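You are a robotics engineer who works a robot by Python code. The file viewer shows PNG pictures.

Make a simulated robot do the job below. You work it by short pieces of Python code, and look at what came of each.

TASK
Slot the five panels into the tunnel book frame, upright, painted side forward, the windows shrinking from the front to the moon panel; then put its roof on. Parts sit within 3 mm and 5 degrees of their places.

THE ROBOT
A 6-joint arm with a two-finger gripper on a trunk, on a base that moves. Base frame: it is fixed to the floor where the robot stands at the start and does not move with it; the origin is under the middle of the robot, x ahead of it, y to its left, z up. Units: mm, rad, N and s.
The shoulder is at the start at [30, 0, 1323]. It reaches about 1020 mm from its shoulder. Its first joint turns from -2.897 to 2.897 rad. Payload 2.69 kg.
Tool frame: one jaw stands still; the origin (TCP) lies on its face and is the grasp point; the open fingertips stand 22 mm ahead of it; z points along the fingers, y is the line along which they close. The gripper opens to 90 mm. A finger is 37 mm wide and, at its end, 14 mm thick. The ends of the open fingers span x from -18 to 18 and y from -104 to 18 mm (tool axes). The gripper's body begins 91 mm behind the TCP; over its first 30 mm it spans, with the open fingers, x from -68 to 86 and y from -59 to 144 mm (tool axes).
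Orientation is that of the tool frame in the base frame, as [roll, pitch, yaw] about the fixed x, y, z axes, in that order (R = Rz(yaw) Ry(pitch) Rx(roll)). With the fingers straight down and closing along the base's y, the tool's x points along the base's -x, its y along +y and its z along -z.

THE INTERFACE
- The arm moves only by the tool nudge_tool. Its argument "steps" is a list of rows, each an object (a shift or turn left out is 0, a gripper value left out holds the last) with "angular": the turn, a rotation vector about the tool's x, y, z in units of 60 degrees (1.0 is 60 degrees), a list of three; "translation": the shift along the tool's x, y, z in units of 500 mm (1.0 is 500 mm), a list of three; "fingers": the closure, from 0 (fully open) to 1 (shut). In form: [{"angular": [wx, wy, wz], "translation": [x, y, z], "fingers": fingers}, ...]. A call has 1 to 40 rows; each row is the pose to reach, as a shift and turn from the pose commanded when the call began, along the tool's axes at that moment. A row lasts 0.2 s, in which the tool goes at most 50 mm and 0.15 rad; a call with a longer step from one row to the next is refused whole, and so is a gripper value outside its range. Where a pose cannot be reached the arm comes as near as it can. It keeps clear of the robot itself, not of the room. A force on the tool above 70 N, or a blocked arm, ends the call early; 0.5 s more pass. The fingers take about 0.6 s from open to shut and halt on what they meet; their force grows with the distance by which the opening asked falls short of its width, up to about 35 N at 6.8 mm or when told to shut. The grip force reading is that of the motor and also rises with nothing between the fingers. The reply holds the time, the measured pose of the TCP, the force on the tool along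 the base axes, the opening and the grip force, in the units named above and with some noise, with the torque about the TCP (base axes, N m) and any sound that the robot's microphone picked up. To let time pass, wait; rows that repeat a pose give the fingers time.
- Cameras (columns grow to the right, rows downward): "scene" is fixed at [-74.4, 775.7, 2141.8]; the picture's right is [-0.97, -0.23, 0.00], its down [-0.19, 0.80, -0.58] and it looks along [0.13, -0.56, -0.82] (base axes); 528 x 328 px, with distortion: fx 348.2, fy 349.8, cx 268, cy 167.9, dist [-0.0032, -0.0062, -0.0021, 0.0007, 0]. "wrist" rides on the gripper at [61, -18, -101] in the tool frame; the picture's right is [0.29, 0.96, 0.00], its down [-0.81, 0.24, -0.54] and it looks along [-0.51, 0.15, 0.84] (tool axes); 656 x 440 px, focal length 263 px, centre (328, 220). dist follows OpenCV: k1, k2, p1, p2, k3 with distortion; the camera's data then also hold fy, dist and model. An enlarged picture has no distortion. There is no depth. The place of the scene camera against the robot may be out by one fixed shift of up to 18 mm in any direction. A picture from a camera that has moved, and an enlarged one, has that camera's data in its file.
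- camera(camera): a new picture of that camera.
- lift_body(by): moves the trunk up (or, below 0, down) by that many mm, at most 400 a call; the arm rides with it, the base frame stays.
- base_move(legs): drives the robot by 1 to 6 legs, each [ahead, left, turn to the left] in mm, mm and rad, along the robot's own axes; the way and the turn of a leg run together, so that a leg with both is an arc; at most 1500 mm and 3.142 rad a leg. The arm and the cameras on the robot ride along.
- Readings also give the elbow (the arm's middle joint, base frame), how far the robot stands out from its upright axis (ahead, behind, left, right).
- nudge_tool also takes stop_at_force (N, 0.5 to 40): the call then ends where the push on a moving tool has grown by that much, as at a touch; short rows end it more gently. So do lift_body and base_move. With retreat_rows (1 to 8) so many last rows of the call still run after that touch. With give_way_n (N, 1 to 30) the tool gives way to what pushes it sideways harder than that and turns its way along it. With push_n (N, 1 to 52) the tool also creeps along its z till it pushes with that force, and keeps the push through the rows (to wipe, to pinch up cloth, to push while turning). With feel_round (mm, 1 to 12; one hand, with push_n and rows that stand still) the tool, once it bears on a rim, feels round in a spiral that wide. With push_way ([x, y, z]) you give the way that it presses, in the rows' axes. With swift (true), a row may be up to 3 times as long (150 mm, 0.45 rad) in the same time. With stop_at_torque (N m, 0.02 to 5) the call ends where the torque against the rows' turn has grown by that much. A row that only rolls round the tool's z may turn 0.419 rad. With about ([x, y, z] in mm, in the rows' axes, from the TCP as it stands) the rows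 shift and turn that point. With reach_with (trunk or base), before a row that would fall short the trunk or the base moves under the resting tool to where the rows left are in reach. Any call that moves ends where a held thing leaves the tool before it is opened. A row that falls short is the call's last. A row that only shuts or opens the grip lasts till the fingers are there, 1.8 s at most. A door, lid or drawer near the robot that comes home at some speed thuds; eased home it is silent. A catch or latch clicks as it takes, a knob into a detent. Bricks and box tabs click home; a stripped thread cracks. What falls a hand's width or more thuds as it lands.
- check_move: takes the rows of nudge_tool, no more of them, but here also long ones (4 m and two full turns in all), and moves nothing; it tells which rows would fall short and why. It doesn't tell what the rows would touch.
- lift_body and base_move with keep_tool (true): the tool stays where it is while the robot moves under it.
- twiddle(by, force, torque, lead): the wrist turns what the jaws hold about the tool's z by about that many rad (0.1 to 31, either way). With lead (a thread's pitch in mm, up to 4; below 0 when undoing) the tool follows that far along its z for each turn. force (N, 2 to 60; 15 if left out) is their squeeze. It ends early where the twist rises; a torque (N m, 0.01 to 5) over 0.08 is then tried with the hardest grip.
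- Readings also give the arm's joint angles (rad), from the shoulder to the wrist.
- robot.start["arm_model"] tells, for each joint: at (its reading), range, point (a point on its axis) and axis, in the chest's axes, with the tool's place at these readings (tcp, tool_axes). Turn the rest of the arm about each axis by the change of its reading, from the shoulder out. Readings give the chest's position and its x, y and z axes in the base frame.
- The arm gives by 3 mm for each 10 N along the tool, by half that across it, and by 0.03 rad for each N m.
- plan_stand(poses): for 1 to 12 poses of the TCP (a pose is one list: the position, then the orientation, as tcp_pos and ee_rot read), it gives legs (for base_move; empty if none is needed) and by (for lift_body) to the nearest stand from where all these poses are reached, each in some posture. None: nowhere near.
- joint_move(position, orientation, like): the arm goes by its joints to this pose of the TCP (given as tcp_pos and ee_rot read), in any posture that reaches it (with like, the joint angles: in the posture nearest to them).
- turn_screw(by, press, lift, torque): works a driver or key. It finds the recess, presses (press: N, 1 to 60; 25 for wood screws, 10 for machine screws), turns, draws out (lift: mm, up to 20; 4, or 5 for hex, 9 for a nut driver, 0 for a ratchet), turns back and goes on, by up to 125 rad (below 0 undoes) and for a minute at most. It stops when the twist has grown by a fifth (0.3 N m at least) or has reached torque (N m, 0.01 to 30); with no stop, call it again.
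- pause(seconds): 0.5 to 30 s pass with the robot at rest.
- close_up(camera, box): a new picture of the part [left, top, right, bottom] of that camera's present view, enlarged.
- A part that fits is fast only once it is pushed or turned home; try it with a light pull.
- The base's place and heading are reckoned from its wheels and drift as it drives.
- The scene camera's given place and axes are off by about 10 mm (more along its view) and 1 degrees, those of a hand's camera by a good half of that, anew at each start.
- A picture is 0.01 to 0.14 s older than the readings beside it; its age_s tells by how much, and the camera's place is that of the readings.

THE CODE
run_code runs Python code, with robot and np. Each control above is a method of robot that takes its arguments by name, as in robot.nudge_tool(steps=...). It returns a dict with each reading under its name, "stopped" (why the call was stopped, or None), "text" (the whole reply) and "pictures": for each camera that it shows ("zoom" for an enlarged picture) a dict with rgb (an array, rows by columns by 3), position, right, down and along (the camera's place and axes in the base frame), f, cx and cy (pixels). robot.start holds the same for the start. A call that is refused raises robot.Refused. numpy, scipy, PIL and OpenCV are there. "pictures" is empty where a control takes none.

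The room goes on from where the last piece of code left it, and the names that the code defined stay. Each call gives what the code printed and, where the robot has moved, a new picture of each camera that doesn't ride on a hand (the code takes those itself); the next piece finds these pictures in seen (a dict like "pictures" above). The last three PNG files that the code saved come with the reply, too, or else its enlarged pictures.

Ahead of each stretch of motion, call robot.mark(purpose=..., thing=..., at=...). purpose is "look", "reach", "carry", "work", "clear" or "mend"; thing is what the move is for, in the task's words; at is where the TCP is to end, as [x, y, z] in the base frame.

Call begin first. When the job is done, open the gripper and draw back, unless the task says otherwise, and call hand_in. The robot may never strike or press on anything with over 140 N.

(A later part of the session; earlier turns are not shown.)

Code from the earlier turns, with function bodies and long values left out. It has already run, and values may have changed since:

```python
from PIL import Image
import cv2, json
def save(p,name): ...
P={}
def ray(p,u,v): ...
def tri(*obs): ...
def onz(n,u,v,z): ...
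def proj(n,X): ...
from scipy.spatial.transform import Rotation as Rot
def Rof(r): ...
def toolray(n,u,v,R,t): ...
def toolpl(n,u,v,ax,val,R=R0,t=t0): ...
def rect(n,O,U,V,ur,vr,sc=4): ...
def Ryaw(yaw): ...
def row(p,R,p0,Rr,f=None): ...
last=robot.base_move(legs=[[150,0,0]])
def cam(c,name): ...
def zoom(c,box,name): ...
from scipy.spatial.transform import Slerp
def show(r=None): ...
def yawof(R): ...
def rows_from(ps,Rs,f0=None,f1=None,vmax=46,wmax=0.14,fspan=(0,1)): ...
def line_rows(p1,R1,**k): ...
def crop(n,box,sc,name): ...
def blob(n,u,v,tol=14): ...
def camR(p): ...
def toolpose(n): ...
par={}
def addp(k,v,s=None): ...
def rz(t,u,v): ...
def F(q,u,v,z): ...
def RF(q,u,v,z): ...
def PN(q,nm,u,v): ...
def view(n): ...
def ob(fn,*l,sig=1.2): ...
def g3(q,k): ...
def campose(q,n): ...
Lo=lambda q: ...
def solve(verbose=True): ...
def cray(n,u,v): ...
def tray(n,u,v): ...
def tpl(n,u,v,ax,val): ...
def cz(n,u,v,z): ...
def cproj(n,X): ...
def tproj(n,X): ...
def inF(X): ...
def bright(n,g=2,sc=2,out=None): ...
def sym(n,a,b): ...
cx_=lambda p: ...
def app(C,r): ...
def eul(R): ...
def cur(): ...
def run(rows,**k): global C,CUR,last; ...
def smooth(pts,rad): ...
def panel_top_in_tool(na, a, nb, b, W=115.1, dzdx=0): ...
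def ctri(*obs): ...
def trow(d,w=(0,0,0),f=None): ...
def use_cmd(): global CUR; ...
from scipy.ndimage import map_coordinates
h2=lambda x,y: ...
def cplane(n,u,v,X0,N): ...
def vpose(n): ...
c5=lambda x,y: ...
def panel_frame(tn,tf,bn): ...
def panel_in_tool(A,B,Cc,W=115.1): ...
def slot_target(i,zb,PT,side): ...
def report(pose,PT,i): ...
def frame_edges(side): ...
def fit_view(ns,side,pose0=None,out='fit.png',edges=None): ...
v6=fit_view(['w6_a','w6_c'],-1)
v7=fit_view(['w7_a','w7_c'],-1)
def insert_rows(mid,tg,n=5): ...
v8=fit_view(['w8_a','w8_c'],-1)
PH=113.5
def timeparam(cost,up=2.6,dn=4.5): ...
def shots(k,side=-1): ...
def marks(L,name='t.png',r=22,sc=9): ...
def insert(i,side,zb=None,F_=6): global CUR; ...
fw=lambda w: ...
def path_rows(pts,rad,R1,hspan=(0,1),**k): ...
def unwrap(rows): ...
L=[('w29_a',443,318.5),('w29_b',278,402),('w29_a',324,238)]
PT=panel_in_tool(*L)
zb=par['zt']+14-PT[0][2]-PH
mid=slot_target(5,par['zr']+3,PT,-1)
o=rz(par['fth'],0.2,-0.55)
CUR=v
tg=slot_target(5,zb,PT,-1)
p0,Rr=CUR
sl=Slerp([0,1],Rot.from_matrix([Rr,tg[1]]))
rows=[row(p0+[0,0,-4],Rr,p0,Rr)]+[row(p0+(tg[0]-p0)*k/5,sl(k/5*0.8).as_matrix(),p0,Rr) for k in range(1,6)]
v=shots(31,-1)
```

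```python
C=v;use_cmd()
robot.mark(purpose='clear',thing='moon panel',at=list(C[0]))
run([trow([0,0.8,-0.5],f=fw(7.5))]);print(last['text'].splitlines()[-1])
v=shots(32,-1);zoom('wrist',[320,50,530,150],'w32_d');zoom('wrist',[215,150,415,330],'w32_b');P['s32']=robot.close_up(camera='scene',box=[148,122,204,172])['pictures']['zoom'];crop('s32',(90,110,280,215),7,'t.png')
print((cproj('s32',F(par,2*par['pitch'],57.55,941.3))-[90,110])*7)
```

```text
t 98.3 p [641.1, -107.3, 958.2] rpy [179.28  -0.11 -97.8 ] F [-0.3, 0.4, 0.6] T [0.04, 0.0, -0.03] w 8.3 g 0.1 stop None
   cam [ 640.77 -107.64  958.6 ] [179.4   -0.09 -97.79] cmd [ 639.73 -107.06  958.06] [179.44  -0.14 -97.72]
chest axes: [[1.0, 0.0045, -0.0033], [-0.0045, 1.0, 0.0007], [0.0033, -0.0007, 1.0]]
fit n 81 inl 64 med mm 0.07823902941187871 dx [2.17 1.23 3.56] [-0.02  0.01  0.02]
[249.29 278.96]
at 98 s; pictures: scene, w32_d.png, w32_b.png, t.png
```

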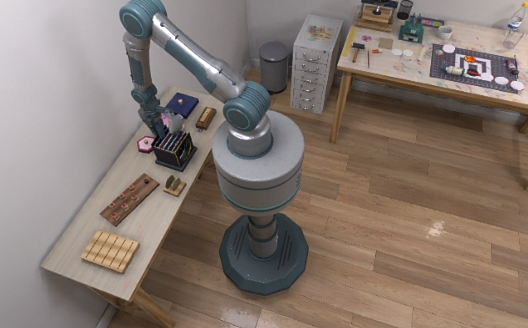

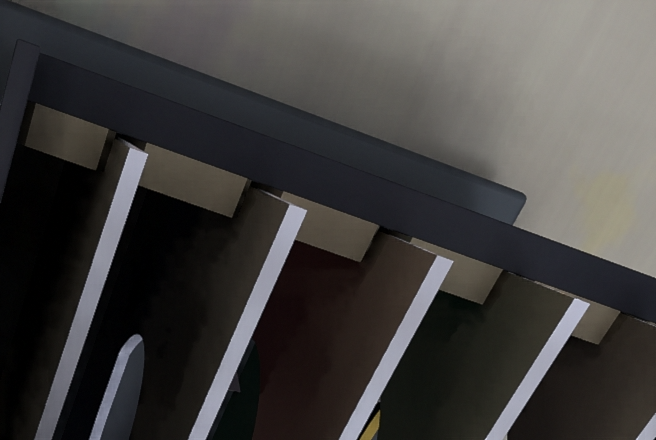

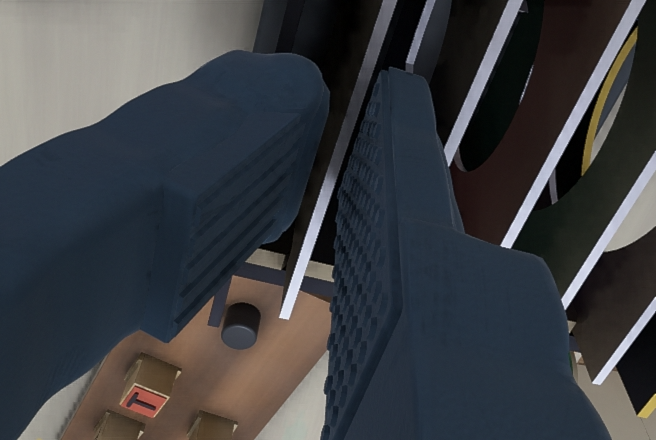

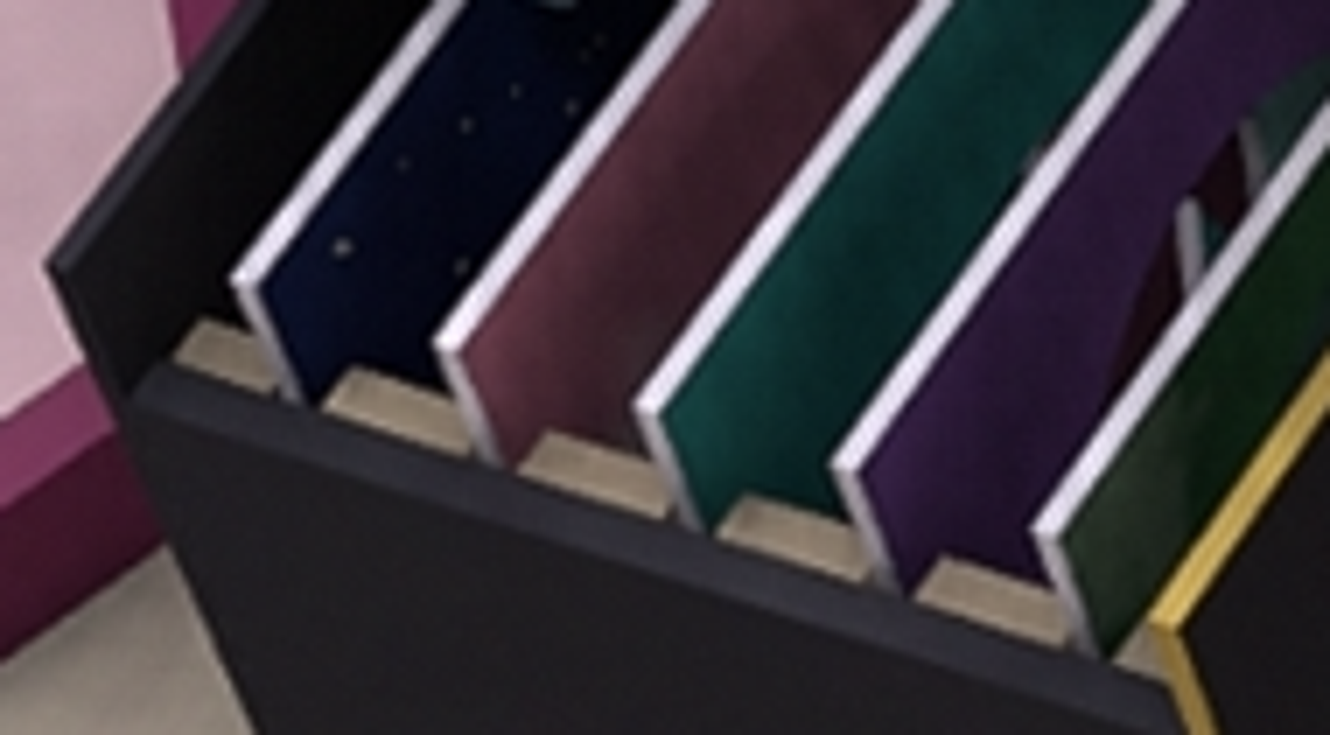

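```python
a,b=panel_top_in_tool('w32_d',(139.5,151),'w32_b',(284,319));t,R=C
print(inF(t+R@a),inF(t+R@b))
ims=[]
for n,bx in [('w_roof',(234,228,314,308)),('w1_roof',(250,226,330,306)),('s_roof',(195,90,275,170))]:
    ims.append(np.asarray(Image.fromarray(np.asarray(P[n]['rgb']).astype(np.uint8)).crop(bx).resize((480,480),Image.BICUBIC)))
Image.fromarray(np.clip(np.hstack(ims)*1.3,0,255).astype(np.uint8)).save('t.png')
for z in (0,10,20,25,30):
    X=np.array([par['rx'],par['ry'],par['rzt']+z])
    print(z,(cproj('w_roof',X)-[234,228])*6,(cproj('w1_roof',X)-[250,226])*6+[480,0],(cproj('s_roof',X)-[195,90])*6+[960,0])
print(P['w1_roof']['f']/((X-campose(par,'w1_roof')[0])@campose(par,'w1_roof')[1][:,2])*6)
```

```text
[ 44.06 -58.84 941.92] [ 43.92  56.26 941.65]
0 [315.19 148.69] [789.52 163.71] [1224.78  304.24]
10 [272.88 232.  ] [746.78 224.25] [1208.88  249.87]
20 [229.19 318.04] [702.39 287.13] [1192.83  195.02]
25 [206.8  362.12] [679.55 319.49] [1184.76  167.41]
30 [184.05 406.93] [656.26 352.48] [1176.65  139.67]
14.991450743911491
at 98 s; pictures: t.png
```

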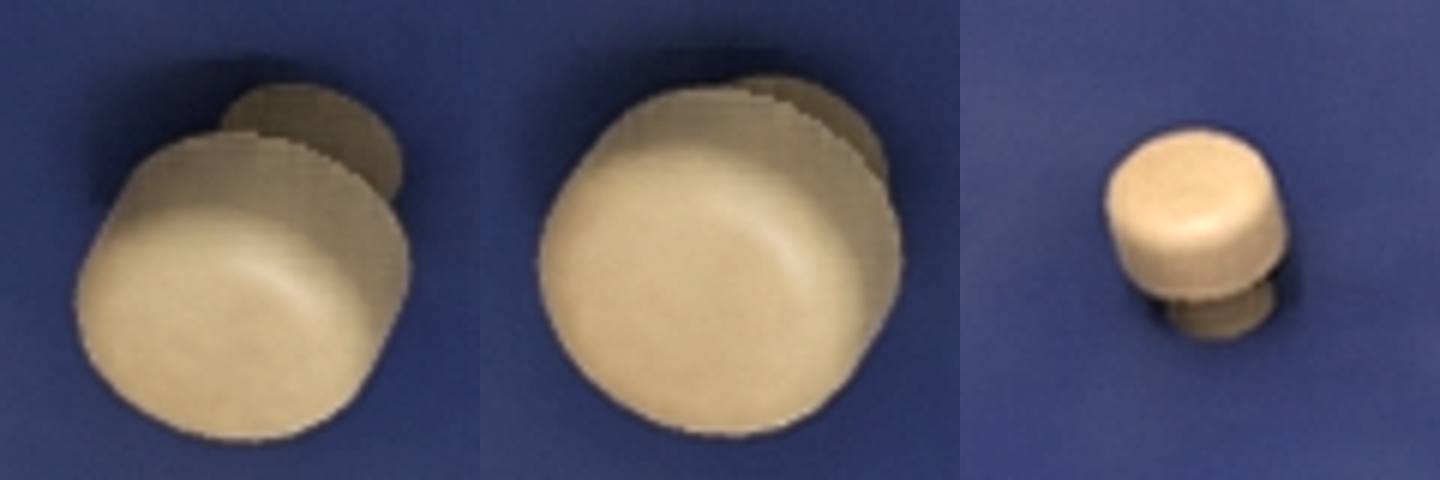

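```python
use_cmd();p0=C[0]
RB_roof=Ryaw(par['rth']-np.pi/2)
g=np.array([par['rx'],par['ry'],par['rzt']])-RB_roof@np.array([0,-14.5,28]);print(g)
robot.mark(purpose='reach',thing='roof',at=list(g))
rows=path_rows([[p0[0],p0[1],1005],[g[0],g[1],975],g],[(30,70),(110,80)],RB_roof,vmax=42,f0=fw(7.5),f1=fw(34),fspan=(0.2,0.5));print(len(rows))
print(np.array([np.r_[app(C,r)[0],r['fingers']] for r in rows]))
ck=robot.check_move(steps=rows)['text'];print(ck)
if ck.startswith('every'):
    run(rows);cam('wrist','w33');zoom('wrist',[215,130,415,280],'w33_b');zoom('scene',[150,70,215,125],'s33')
```

```text
[ 678.22 -415.98  859.96]
13
[[ 639.73 -107.06  973.83    0.92]
 [ 642.01 -125.37  996.15    0.92]
 [ 647.04 -165.75  999.11    0.91]
 [ 652.09 -206.27  995.37    0.81]
 [ 657.13 -246.76  991.43    0.72]
 [ 662.18 -287.26  987.5     0.63]
 [ 667.22 -327.66  982.79    0.62]
 [ 672.07 -366.6   971.27    0.62]
 [ 676.12 -399.09  947.22    0.62]
 [ 677.99 -414.14  914.5     0.62]
 [ 678.22 -415.98  887.29    0.62]
 [ 678.22 -415.98  869.07    0.62]
 [ 678.22 -415.98  859.96    0.62]]
every row is in reach
t 101.5 p [677.6, -417.6, 859.3] rpy [179.79   0.17 -99.24] F [0.6, -1.1, 1.4] T [-0.02, -0.01, -0.02] w 33.8 g 0.1 stop None
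   cam [ 678.27 -416.72  860.48] [179.73   0.18 -99.2 ] cmd [ 678.22 -415.98  859.96] [-180.      0.    -99.34]
at 101 s; pictures: scene, w33.png, w33_b.png, s33.png
```

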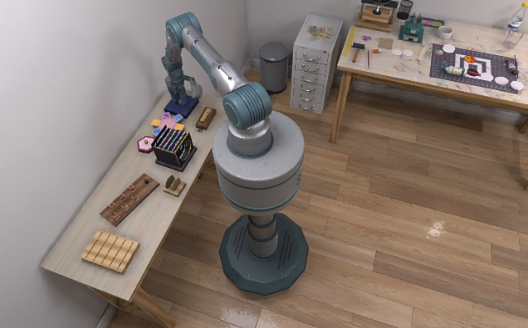

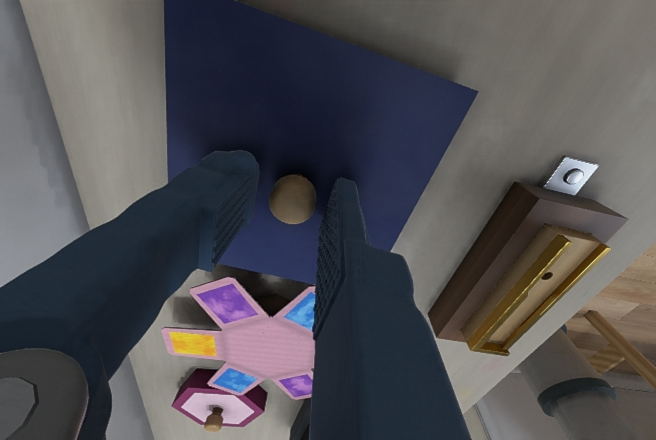

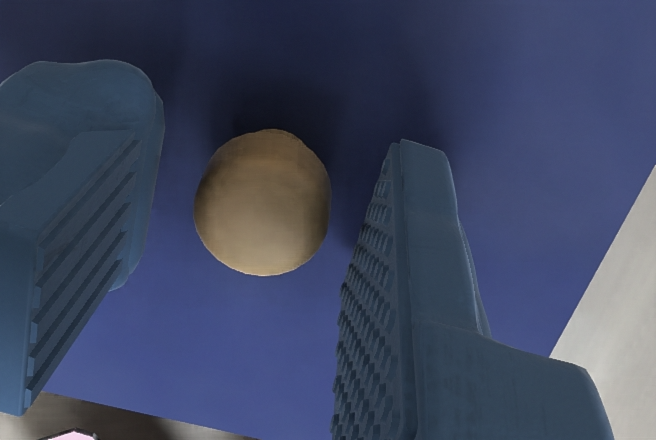

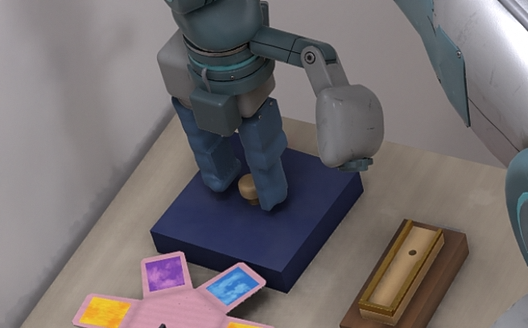

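```python
def roof_edges():
    q=par;z=q['rzt'];E=[];e=0.95
    for s in (-1,1):
        E+=[(RF(q,s,-e,z),RF(q,s,e,z),RF(q,s*1.3,0,z),40),(RF(q,-e,s,z),RF(q,e,s,z),RF(q,0,s*1.3,z),40)]
    return E
def roof_in_tool(k,guess=None):
    ns=[]
    for j,bx in enumerate([[140,0,400,175],[290,20,550,195],[140,150,420,320],[110,0,560,302]]):
        n=f'w{k}_r{j}';P[n]=robot.close_up(camera='wrist',box=bx)['pictures']['zoom'];ns.append(n)
    t,R=fit_view(ns,-1,pose0=guess,edges=roof_edges(),out='roof.png')
    o=R.T@(RF(par,0,0,par['rzt'])-t);Rr=R.T@RB_roof
    print('roof in tool',o,np.degrees(Rot.from_matrix(Rr).as_rotvec()));return (o,Rr),(t,R)
RT,vr=roof_in_tool(33)
```

```text
fit n 187 inl 185 med mm 0.004582226112209041 dx [-0.55  1.94 -1.42] [-0.04  0.01  0.11]
roof in tool [  1.23 -15.32  27.02] [0.27 0.14 0.24]
at 101 s; pictures: roof.png
```

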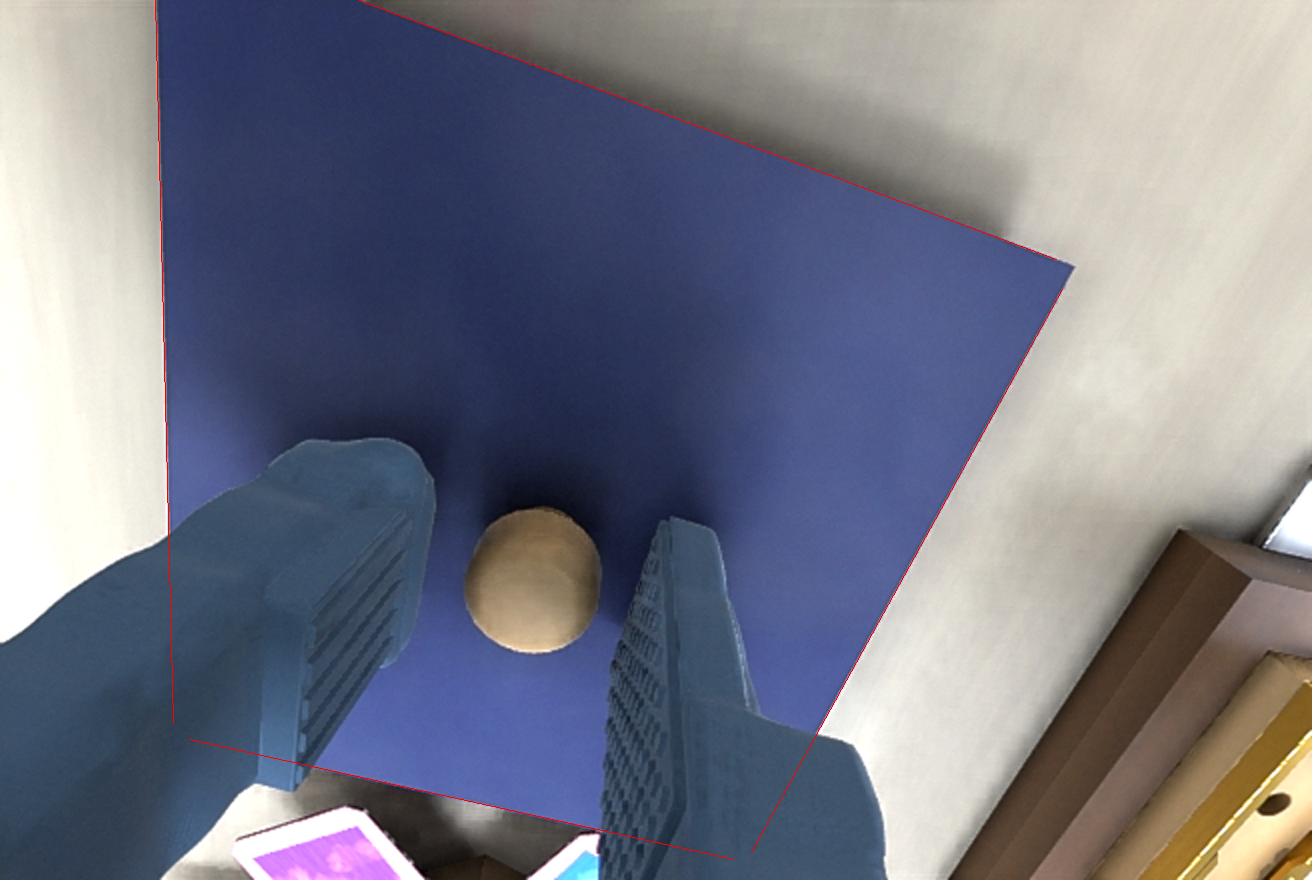

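```python
d=np.array([4.5,-5.8,4.6]);w_=np.radians([0.27,0.14,0])
run([trow(d*0.7,w_,f=fw(30)),trow(d,w_,f=fw(26)),trow(d,w_,f=1.0)])
zoom('wrist',[215,130,415,280],'w34_b');zoom('scene',[150,70,215,125],'s34')
RT,vr=roof_in_tool(34,app(vr,trow(d,w_)))
```

```text
t 102.8 p [683.0, -423.0, 854.2] rpy [-179.85    0.    -99.29] F [1.1, -0.3, 1.7] T [-0.01, 0.13, -0.02] w 19.9 g 34.7 stop None
   cam [ 682.64 -422.77  854.54] [-179.82   -0.    -99.14] cmd [ 683.21 -421.36  855.36] [-179.73   -0.14  -99.34]
fit n 182 inl 180 med mm 0.004083035895475846 dx [-0.    0.09 -0.52] [-0.03  0.01 -0.03]
roof in tool [-3.26 -9.42 21.94] [ 0.01 -0.04  0.21]
at 103 s; pictures: scene, w34_b.png, s34.png, roof.png
```

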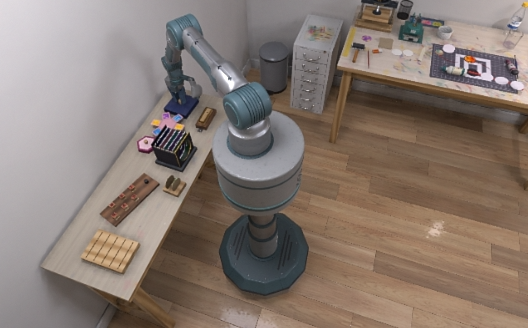

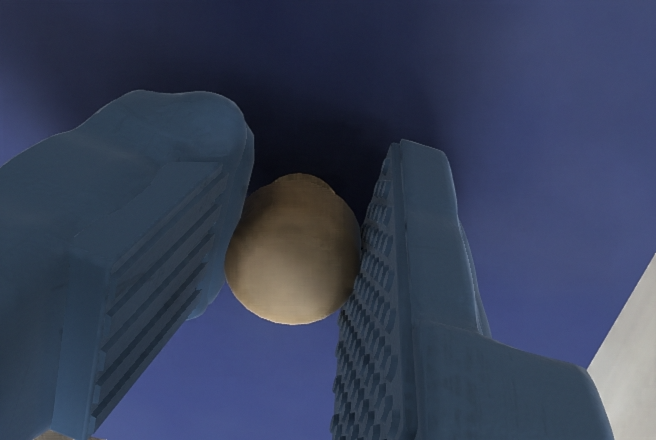

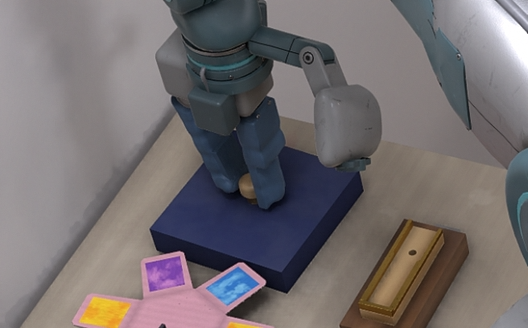

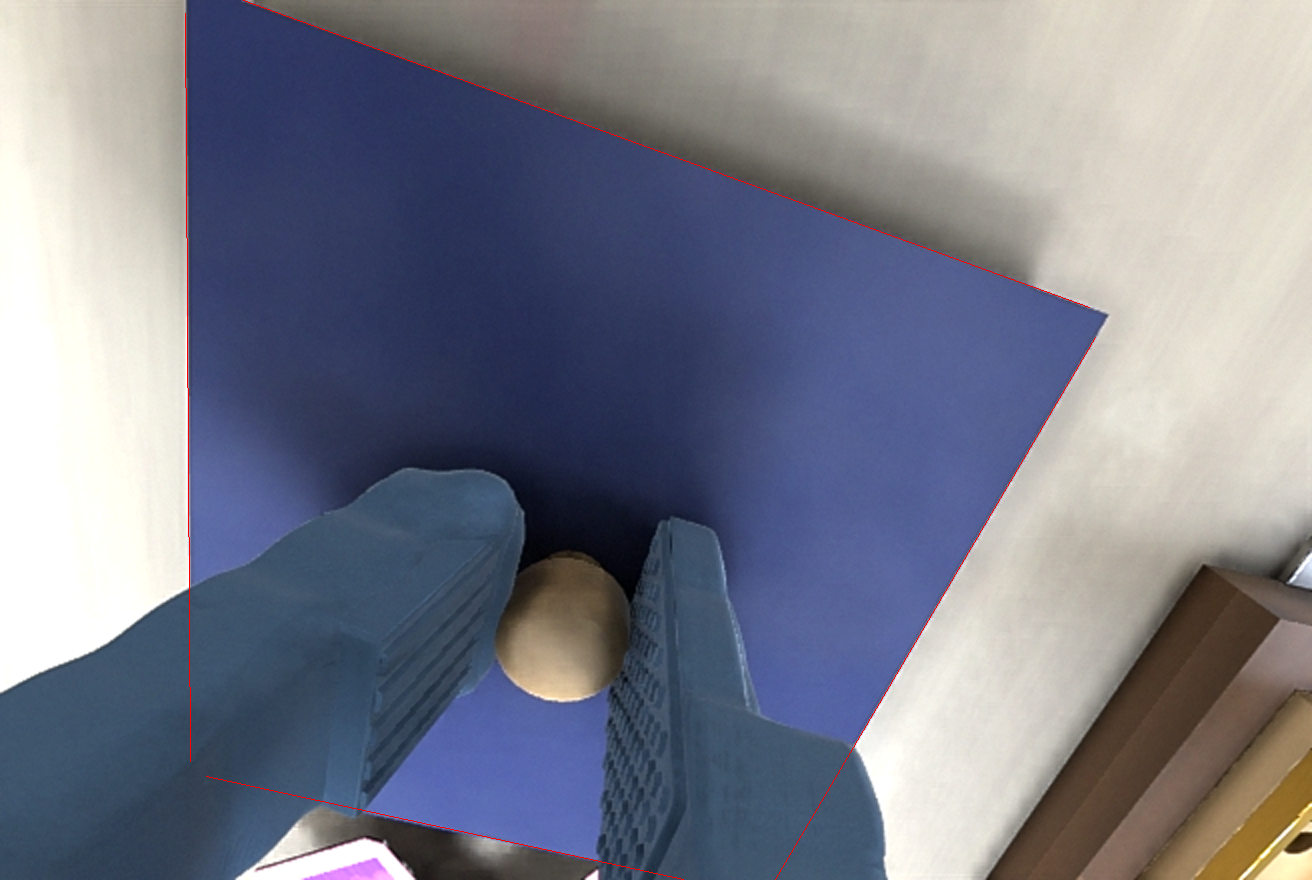

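```python
RH=par['rzt']-par['ztab'];RB_fr=Ryaw(par['fth']-np.pi/2)
def roof_target(zbot):
    R=RB_fr@RT[1].T;return F(par,0,0,zbot+RH)-R@RT[0],R
use_cmd();p0=C[0]
tg=roof_target(par['zt']+8)
robot.mark(purpose='carry',thing='roof',at=list(roof_target(par['zt']-22)[0]))
timeparam.__defaults__=(4,4.5)
rows=path_rows([[p0[0],p0[1],1035],[tg[0][0],tg[0][1],1035],tg[0]],[(120,120),(70,28)],tg[1],vmax=36);print(len(rows))
timeparam.__defaults__=(2.6,4.5)
ck=robot.check_move(steps=rows)['text'];print(ck)
if ck.startswith('every'):
    run(rows)
    RT,vr=roof_in_tool(35,vr)
    cam('wrist','w35');zoom('scene',[140,108,208,172],'s35')
```

```text
17
every row is in reach
t 106.7 p [587.6, -104.3, 996.6] rpy [179.97  -0.23 -97.86] F [0.4, -0.6, -0.3] T [-0.02, 0.01, -0.01] w 19.9 g 35.2 stop None
   cam [ 585.9  -103.41  998.25] [-179.97   -0.23  -97.94] cmd [ 586.57 -103.63  998.13] [179.99  -0.04 -97.77]
fit n 162 inl 151 med mm 0.06211631278424636 dx [-0.05  0.03  0.  ] [-0.04  0.03  0.01]
roof in tool [-3.25 -9.49 21.93] [ 0.03 -0.08  0.22]
at 107 s; pictures: scene, roof.png, w35.png, s35.png
```

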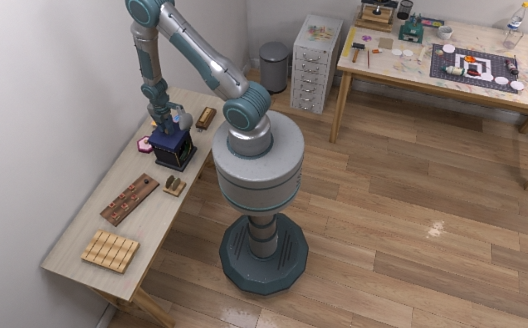

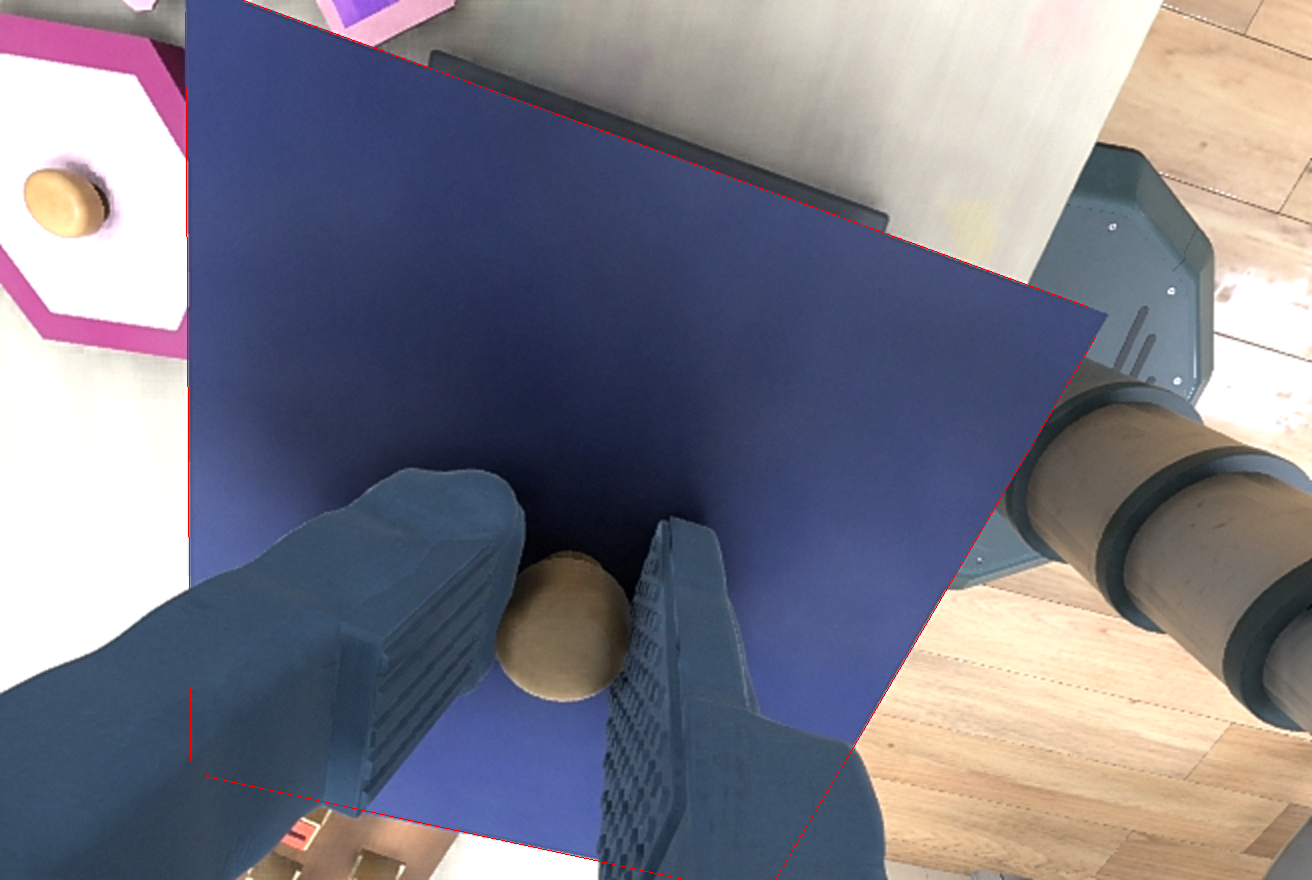

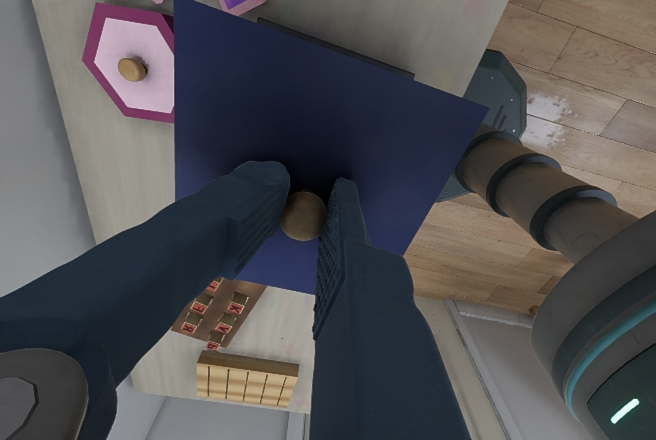

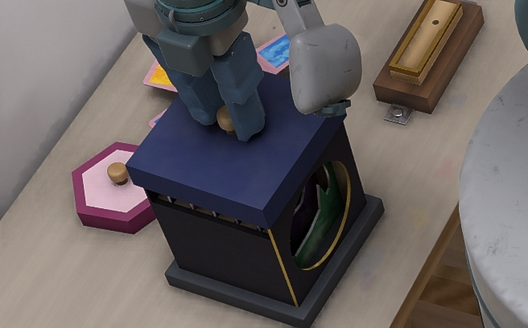

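```python
def edge_at(n,pose,A,B,dirv,k=7,rng=4):
    t,R=pose;G=cv2.GaussianBlur(np.asarray(P[n]['rgb']).astype(np.float32)@np.array([.5,.45,.05],np.float32),(0,0),0.8);out=[]
    s=np.arange(-rng,rng,0.02)
    for a in np.linspace(0,1,k):
        X=A+(B-A)*a+s[:,None]*dirv;uv=tproj(n,(X-t)@R)
        if uv.min()<0 or uv[:,0].max()>655:continue
        g=map_coordinates(G,[uv[:,1],uv[:,0]],order=3);g=g[20:]-g[:-20];out.append(s[g.argmax()+10])
    return np.array(out)
zbz=par['zf']-1.5;U=rz(par['fth'],1,0);V=rz(par['fth'],0,1)
v11=fit_view(['w11_a','w11_c'],-1);v29=fit_view(['w29_a','w29_c'],-1)
for n,po in [('w6_a',v6),('w6_c',v6),('w7_a',v7),('w7_c',v7),('w8_a',v8),('w11_a',v11),('w11_c',v11),('w29_a',v29),('w29_c',v29)]:
    print(n,'near',72+edge_at(n,po,F(par,-60,-72,zbz),F(par,60,-72,zbz),-V,5),'front',70+edge_at(n,po,F(par,-70,-69,zbz),F(par,-70,-67.5,zbz),-U,2),'back',70+edge_at(n,po,F(par,70,-69,zbz),F(par,70,-67.5,zbz),U,2))
zoom('wrist',[245,0,430,124],'w35_a')
```

```text
fit n 182 inl 171 med mm 0.06676559552760476 dx [-0.97  0.73  0.22] [ 0.02 -0.01  0.1 ]
fit n 126 inl 114 med mm 0.05686371908981021 dx [0.38 0.24 0.48] [ 0.01 -0.01  0.09]
w6_a near [74.6  74.6  74.58 74.56 74.54] front [72.36 72.38] back []
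w6_c near [74.62 74.56 74.58 74.46 74.5 ] front [72.36 72.36] back [72.34 72.26]
w7_a near [74.74 74.74 74.72 74.72 74.7 ] front [71.88 71.92] back []
w7_c near [74.7  74.66 74.64 74.64 74.74] front [71.94 71.96] back [72.7 72.7]
w8_a near [74.62 74.6  74.6  74.58] front [72.12 72.1 ] back []
w11_a near [74.66 74.66 74.62 74.6 ] front [] back [72.38 72.36]
w11_c near [74.7  74.64 74.62 74.68 74.62] front [72.32 72.32] back [72.32 72.3 ]
w29_a near [74.74 74.74 74.74 74.72] front [] back [72.48 72.52]
w29_c near [74.84 74.72 74.74 74.68 74.8 ] front [72.14 72.22] back [73.78 73.78]
at 107 s; pictures: fit.png, w35_a.png
```

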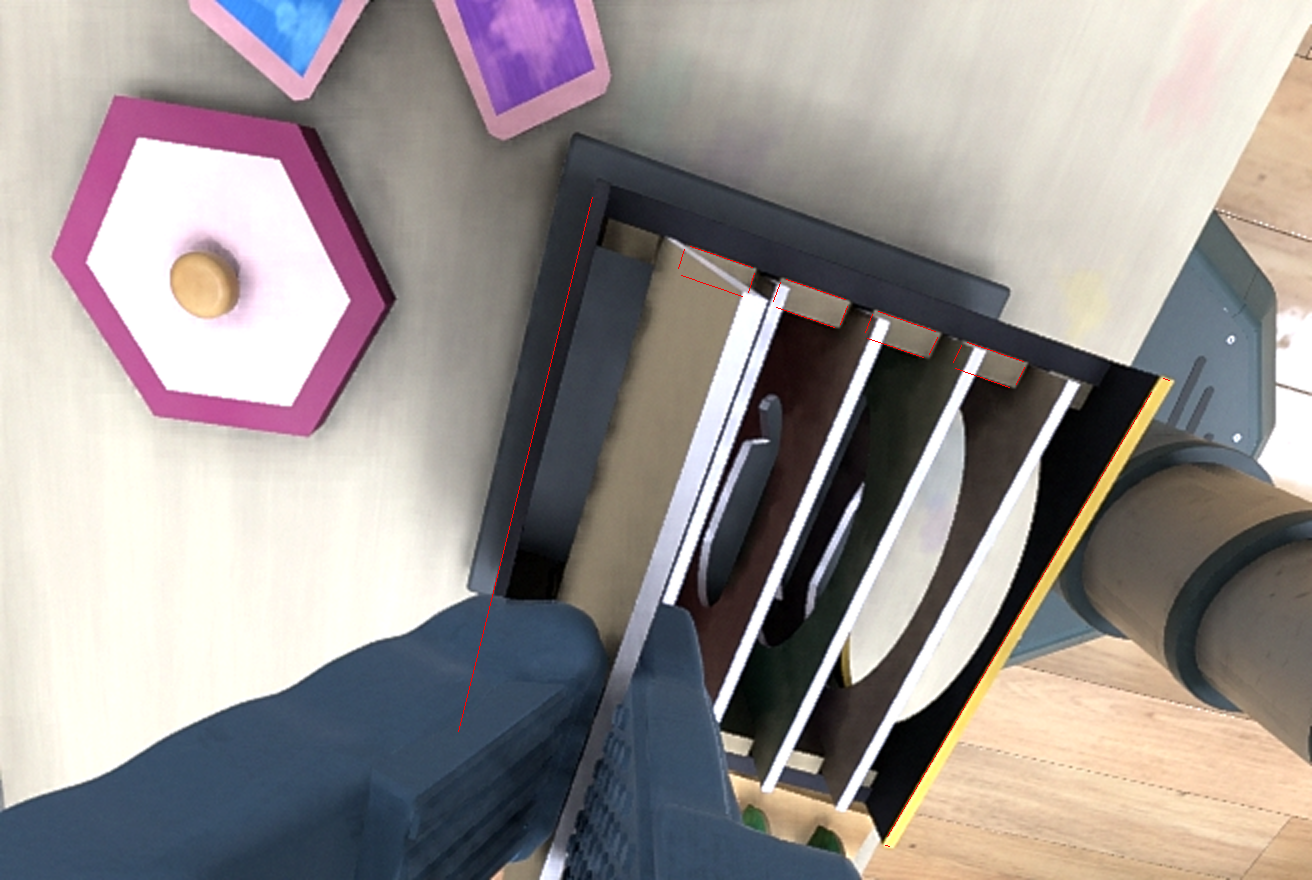

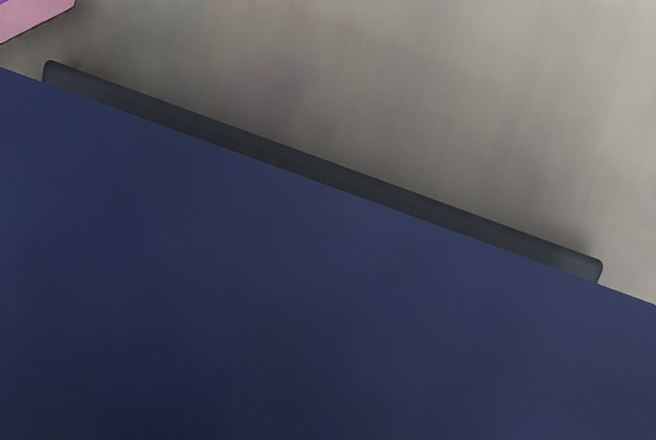

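```python
def pose_from_base(n):
    t,R=toolpose(n);R=Rot.from_matrix([R,Rof(last)]).mean().as_matrix()
    for it in range(4):
        ne=edge_at(n,(t,R),F(par,-60,-74.65,zbz),F(par,60,-74.65,zbz),-V,9)
        fr=edge_at(n,(t,R),F(par,-72.27,-71.5,zbz),F(par,-72.27,-70.3,zbz),-U,3).mean();bk=edge_at(n,(t,R),F(par,72.27,-71.5,zbz),F(par,72.27,-70.3,zbz),U,3).mean()
        sl=np.polyfit(np.linspace(-60,60,9),ne,1)
        t=t+V*sl[1]
        if it>0:t=t-U*(bk-fr)/2-np.array([0,0,1])*(bk+fr)/2/72.27*270*0.3
        Q=Rot.from_rotvec([0,0,sl[0]]).as_matrix();c=F(par,0,-74.65,0);t=c+Q@(t-c);R=Q@R
    print('res',ne,fr,bk);return t,R
def roof_report(po):
    t,R=po;Rr=R@RT[1];print('roof bottom centre',inF(t+R@RT[0]+Rr@[0,0,RH]),'rot',np.degrees(Rot.from_matrix(RB_fr.T@Rr).as_rotvec()))
v=pose_from_base('w35_a');roof_report(v)
def overlay(n,po,sc=3):
    t,R=po;im=cv2.resize(np.clip(np.asarray(P[n]['rgb'])*1.8,0,255).astype(np.uint8),None,fx=sc,fy=sc,interpolation=cv2.INTER_CUBIC)
    pts=[t+R@(RT[0]+RT[1]@[a*par['rb'],b*par['ra'],z]) for a in(-1,1) for b in(-1,1) for z in (0,RH)]
    for X,col in [(p,(255,0,0)) for p in pts]+[(F(par,-Lo(par),s*par['W'],z),(0,255,0)) for s in(-1,1) for z in(par['zt'],par['zf'])]:
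        u=(cproj(n,X)+.5)*sc-.5;cv2.drawMarker(im,(int(round(u[0])),int(round(u[1]))),col,cv2.MARKER_CROSS,10,1)
    Image.fromarray(im).save('ov.png')
overlay('s35',v)
```

```text
res [ 0.    0.    0.02  0.    0.   -0.02 -0.02  0.02  0.  ] 0.05333333333333723 0.05333333333333693
roof bottom centre [ -0.01   0.87 950.59] rot [0.03 0.15 0.11]
at 107 s; pictures: ov.png
```

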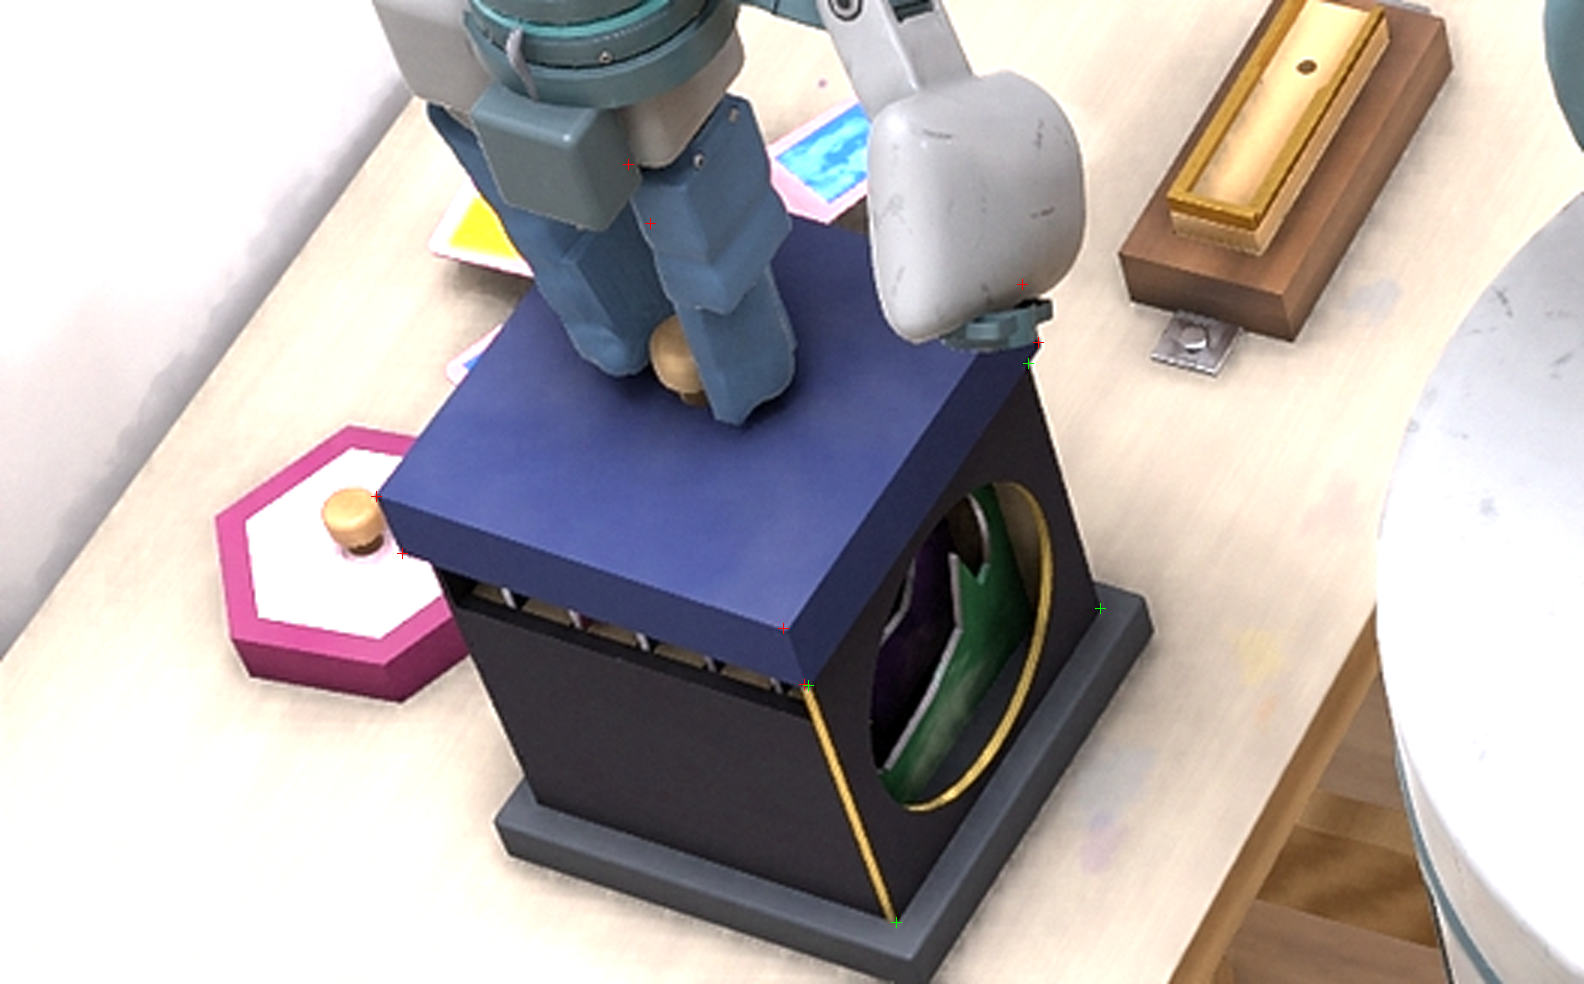

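```python
CUR=v;o=V*0.35
mid=roof_target(par['zt']+4);tg=roof_target(par['zt']-26)
run(insert_rows((mid[0]+o,mid[1]),(tg[0]+o,tg[1]),n=8),stop_at_force=6);print(last['text'].splitlines()[-1])
RT,vr=roof_in_tool(36,vr)
zoom('wrist',[235,0,440,138],'w36_a');v=pose_from_base('w36_a');roof_report(v)
P['s36']=robot.close_up(camera='scene',box=[140,108,208,172])['pictures']['zoom'];overlay('s36',v)
```

```text
t 109.2 p [587.8, -105.2, 968.3] rpy [179.79   0.29 -97.86] F [-0.7, -0.2, -0.5] T [-0.01, -0.01, -0.01] w 19.9 g 35.0 stop stopped in row 9: the force on the tool changed by as much as was asked; the commanded pose now lies on the row's line, as far along as the tool got
   cam [ 586.94 -104.03  968.62] [179.63   0.28 -97.86] cmd [ 586.53 -104.17  964.27] [179.96   0.11 -97.65]
stopped in row 9: the force on the tool changed by as much as was asked; the commanded pose now lies on the row's line, as far along as the tool got
fit n 149 inl 138 med mm 0.0855242919801207 dx [ 0.14  0.02 -0.06] [ 0.11  0.   -0.03]
roof in tool [-3.18 -9.36 21.87] [0.06 0.03 0.19]
res [ 0.    0.    0.02  0.02  0.02 -0.02  0.    0.   -0.02] -0.03333333333332981 -0.03999999999999648
roof bottom centre [  0.01   0.37 921.46] rot [-0.23 -0.26  0.03]
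at 109 s; pictures: scene, roof.png, w36_a.png, ov.png
```

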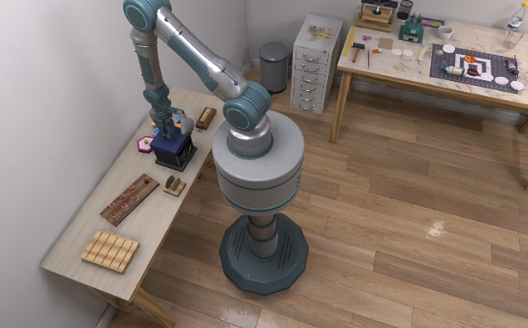

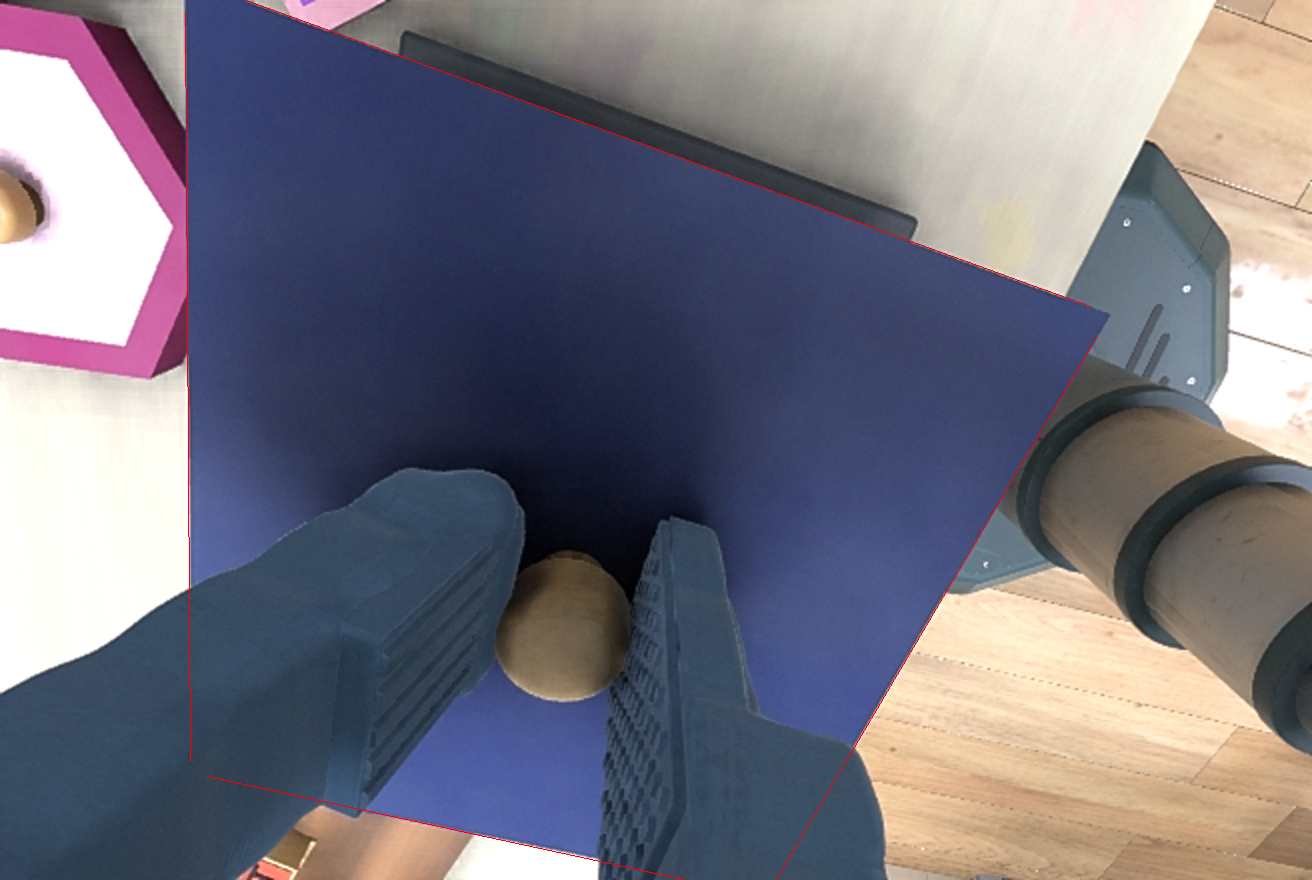

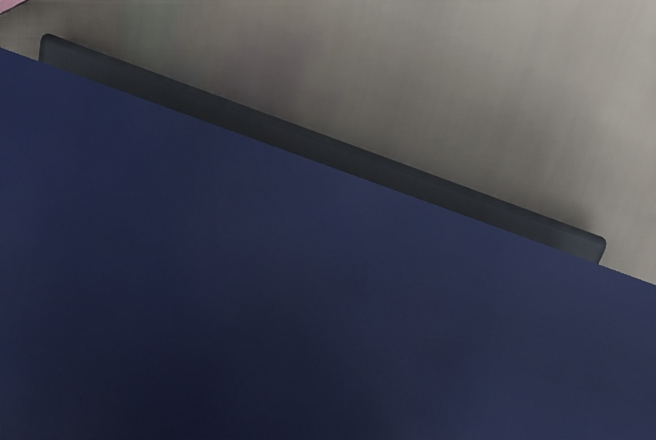

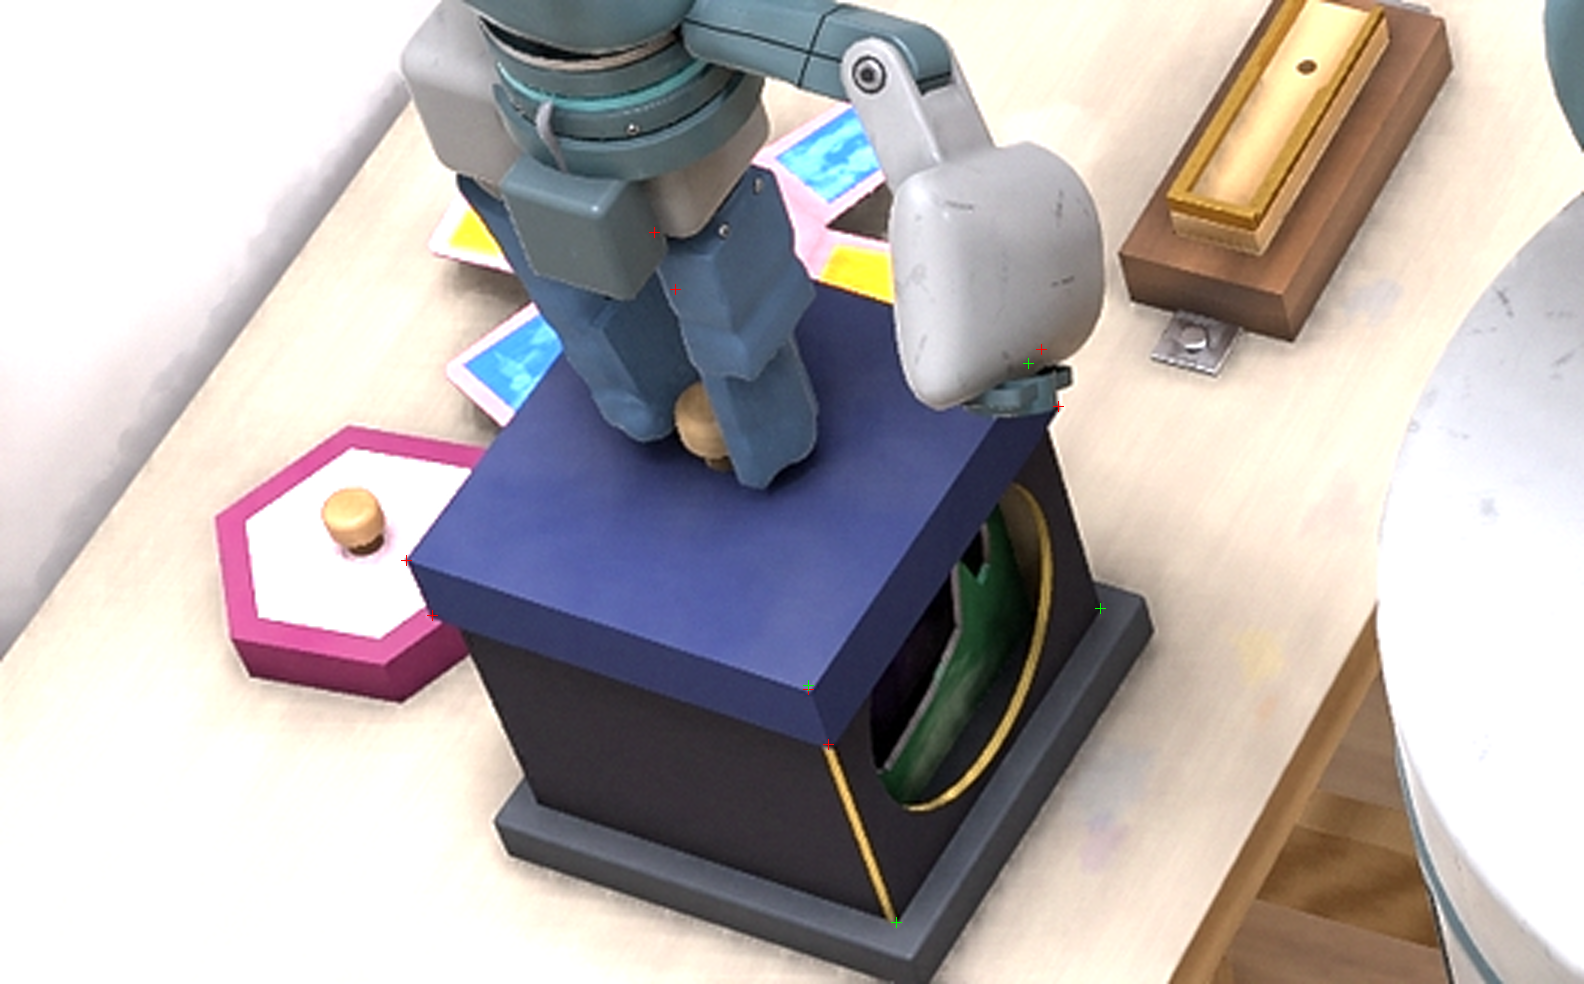

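```python
C=v;use_cmd()
end=np.array([520,-190,1130.])
robot.mark(purpose='clear',thing='roof',at=list(end))
run([trow([0,0.8,0.3],f=fw(34))])
RT,vr=roof_in_tool(37,vr);zoom('wrist',[235,0,440,138],'w37_a');v=pose_from_base('w37_a');roof_report(v)
use_cmd();p0=C[0];s=C[1]@np.array([0,6,0])
rows=path_rows([p0+s+[0,0,90],end],[(50,60)],C[1],vmax=40,f0=fw(34),f1=0,fspan=(0.1,0.7));print(len(rows))
ck=robot.check_move(steps=rows)['text'];print(ck)
if ck.startswith('every'):
    run(rows)
    cam('wrist','w38');zoom('scene',[60,80,250,290],'s38all')
    P['s38']=robot.close_up(camera='scene',box=[140,108,208,172])['pictures']['zoom'];overlay('s38',v)
```

```text
t 110.2 p [585.7, -104.7, 967.6] rpy [-179.91    0.52  -97.75] F [-0.1, -0.9, 0.2] T [0.03, -0.01, 0.01] w 34.0 g 0.1 stop None
   cam [ 586.12 -103.8   968.12] [-179.88    0.42  -97.86] cmd [ 586.08 -103.33  968.51] [179.71   0.28 -97.81]
fit n 151 inl 142 med mm 0.06755610427941239 dx [-0.54  0.25  0.26] [ 0.19 -0.07  0.02]
roof in tool [-2.93 -9.92 22.15] [0.02 0.23 0.21]
res [0.02 0.   0.   0.   0.   0.   0.   0.02 0.  ] -0.053333333333329826 -0.04666666666666316
roof bottom centre [  0.01   0.39 920.83] rot [ 0.12 -0.24  0.04]
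8
every row is in reach
t 112.1 p [518.4, -191.1, 1130.0] rpy [-179.97    0.23  -97.86] F [1.0, 0.4, 0.1] T [0.03, 0.0, -0.02] w 89.6 g 0.0 stop None
   cam [ 517.69 -189.7  1130.53] [-179.96    0.13  -97.84] cmd [ 520. -190. 1130.] [179.71   0.28 -97.81]
at 112 s; pictures: scene, w38.png, s38all.png, ov.png
```

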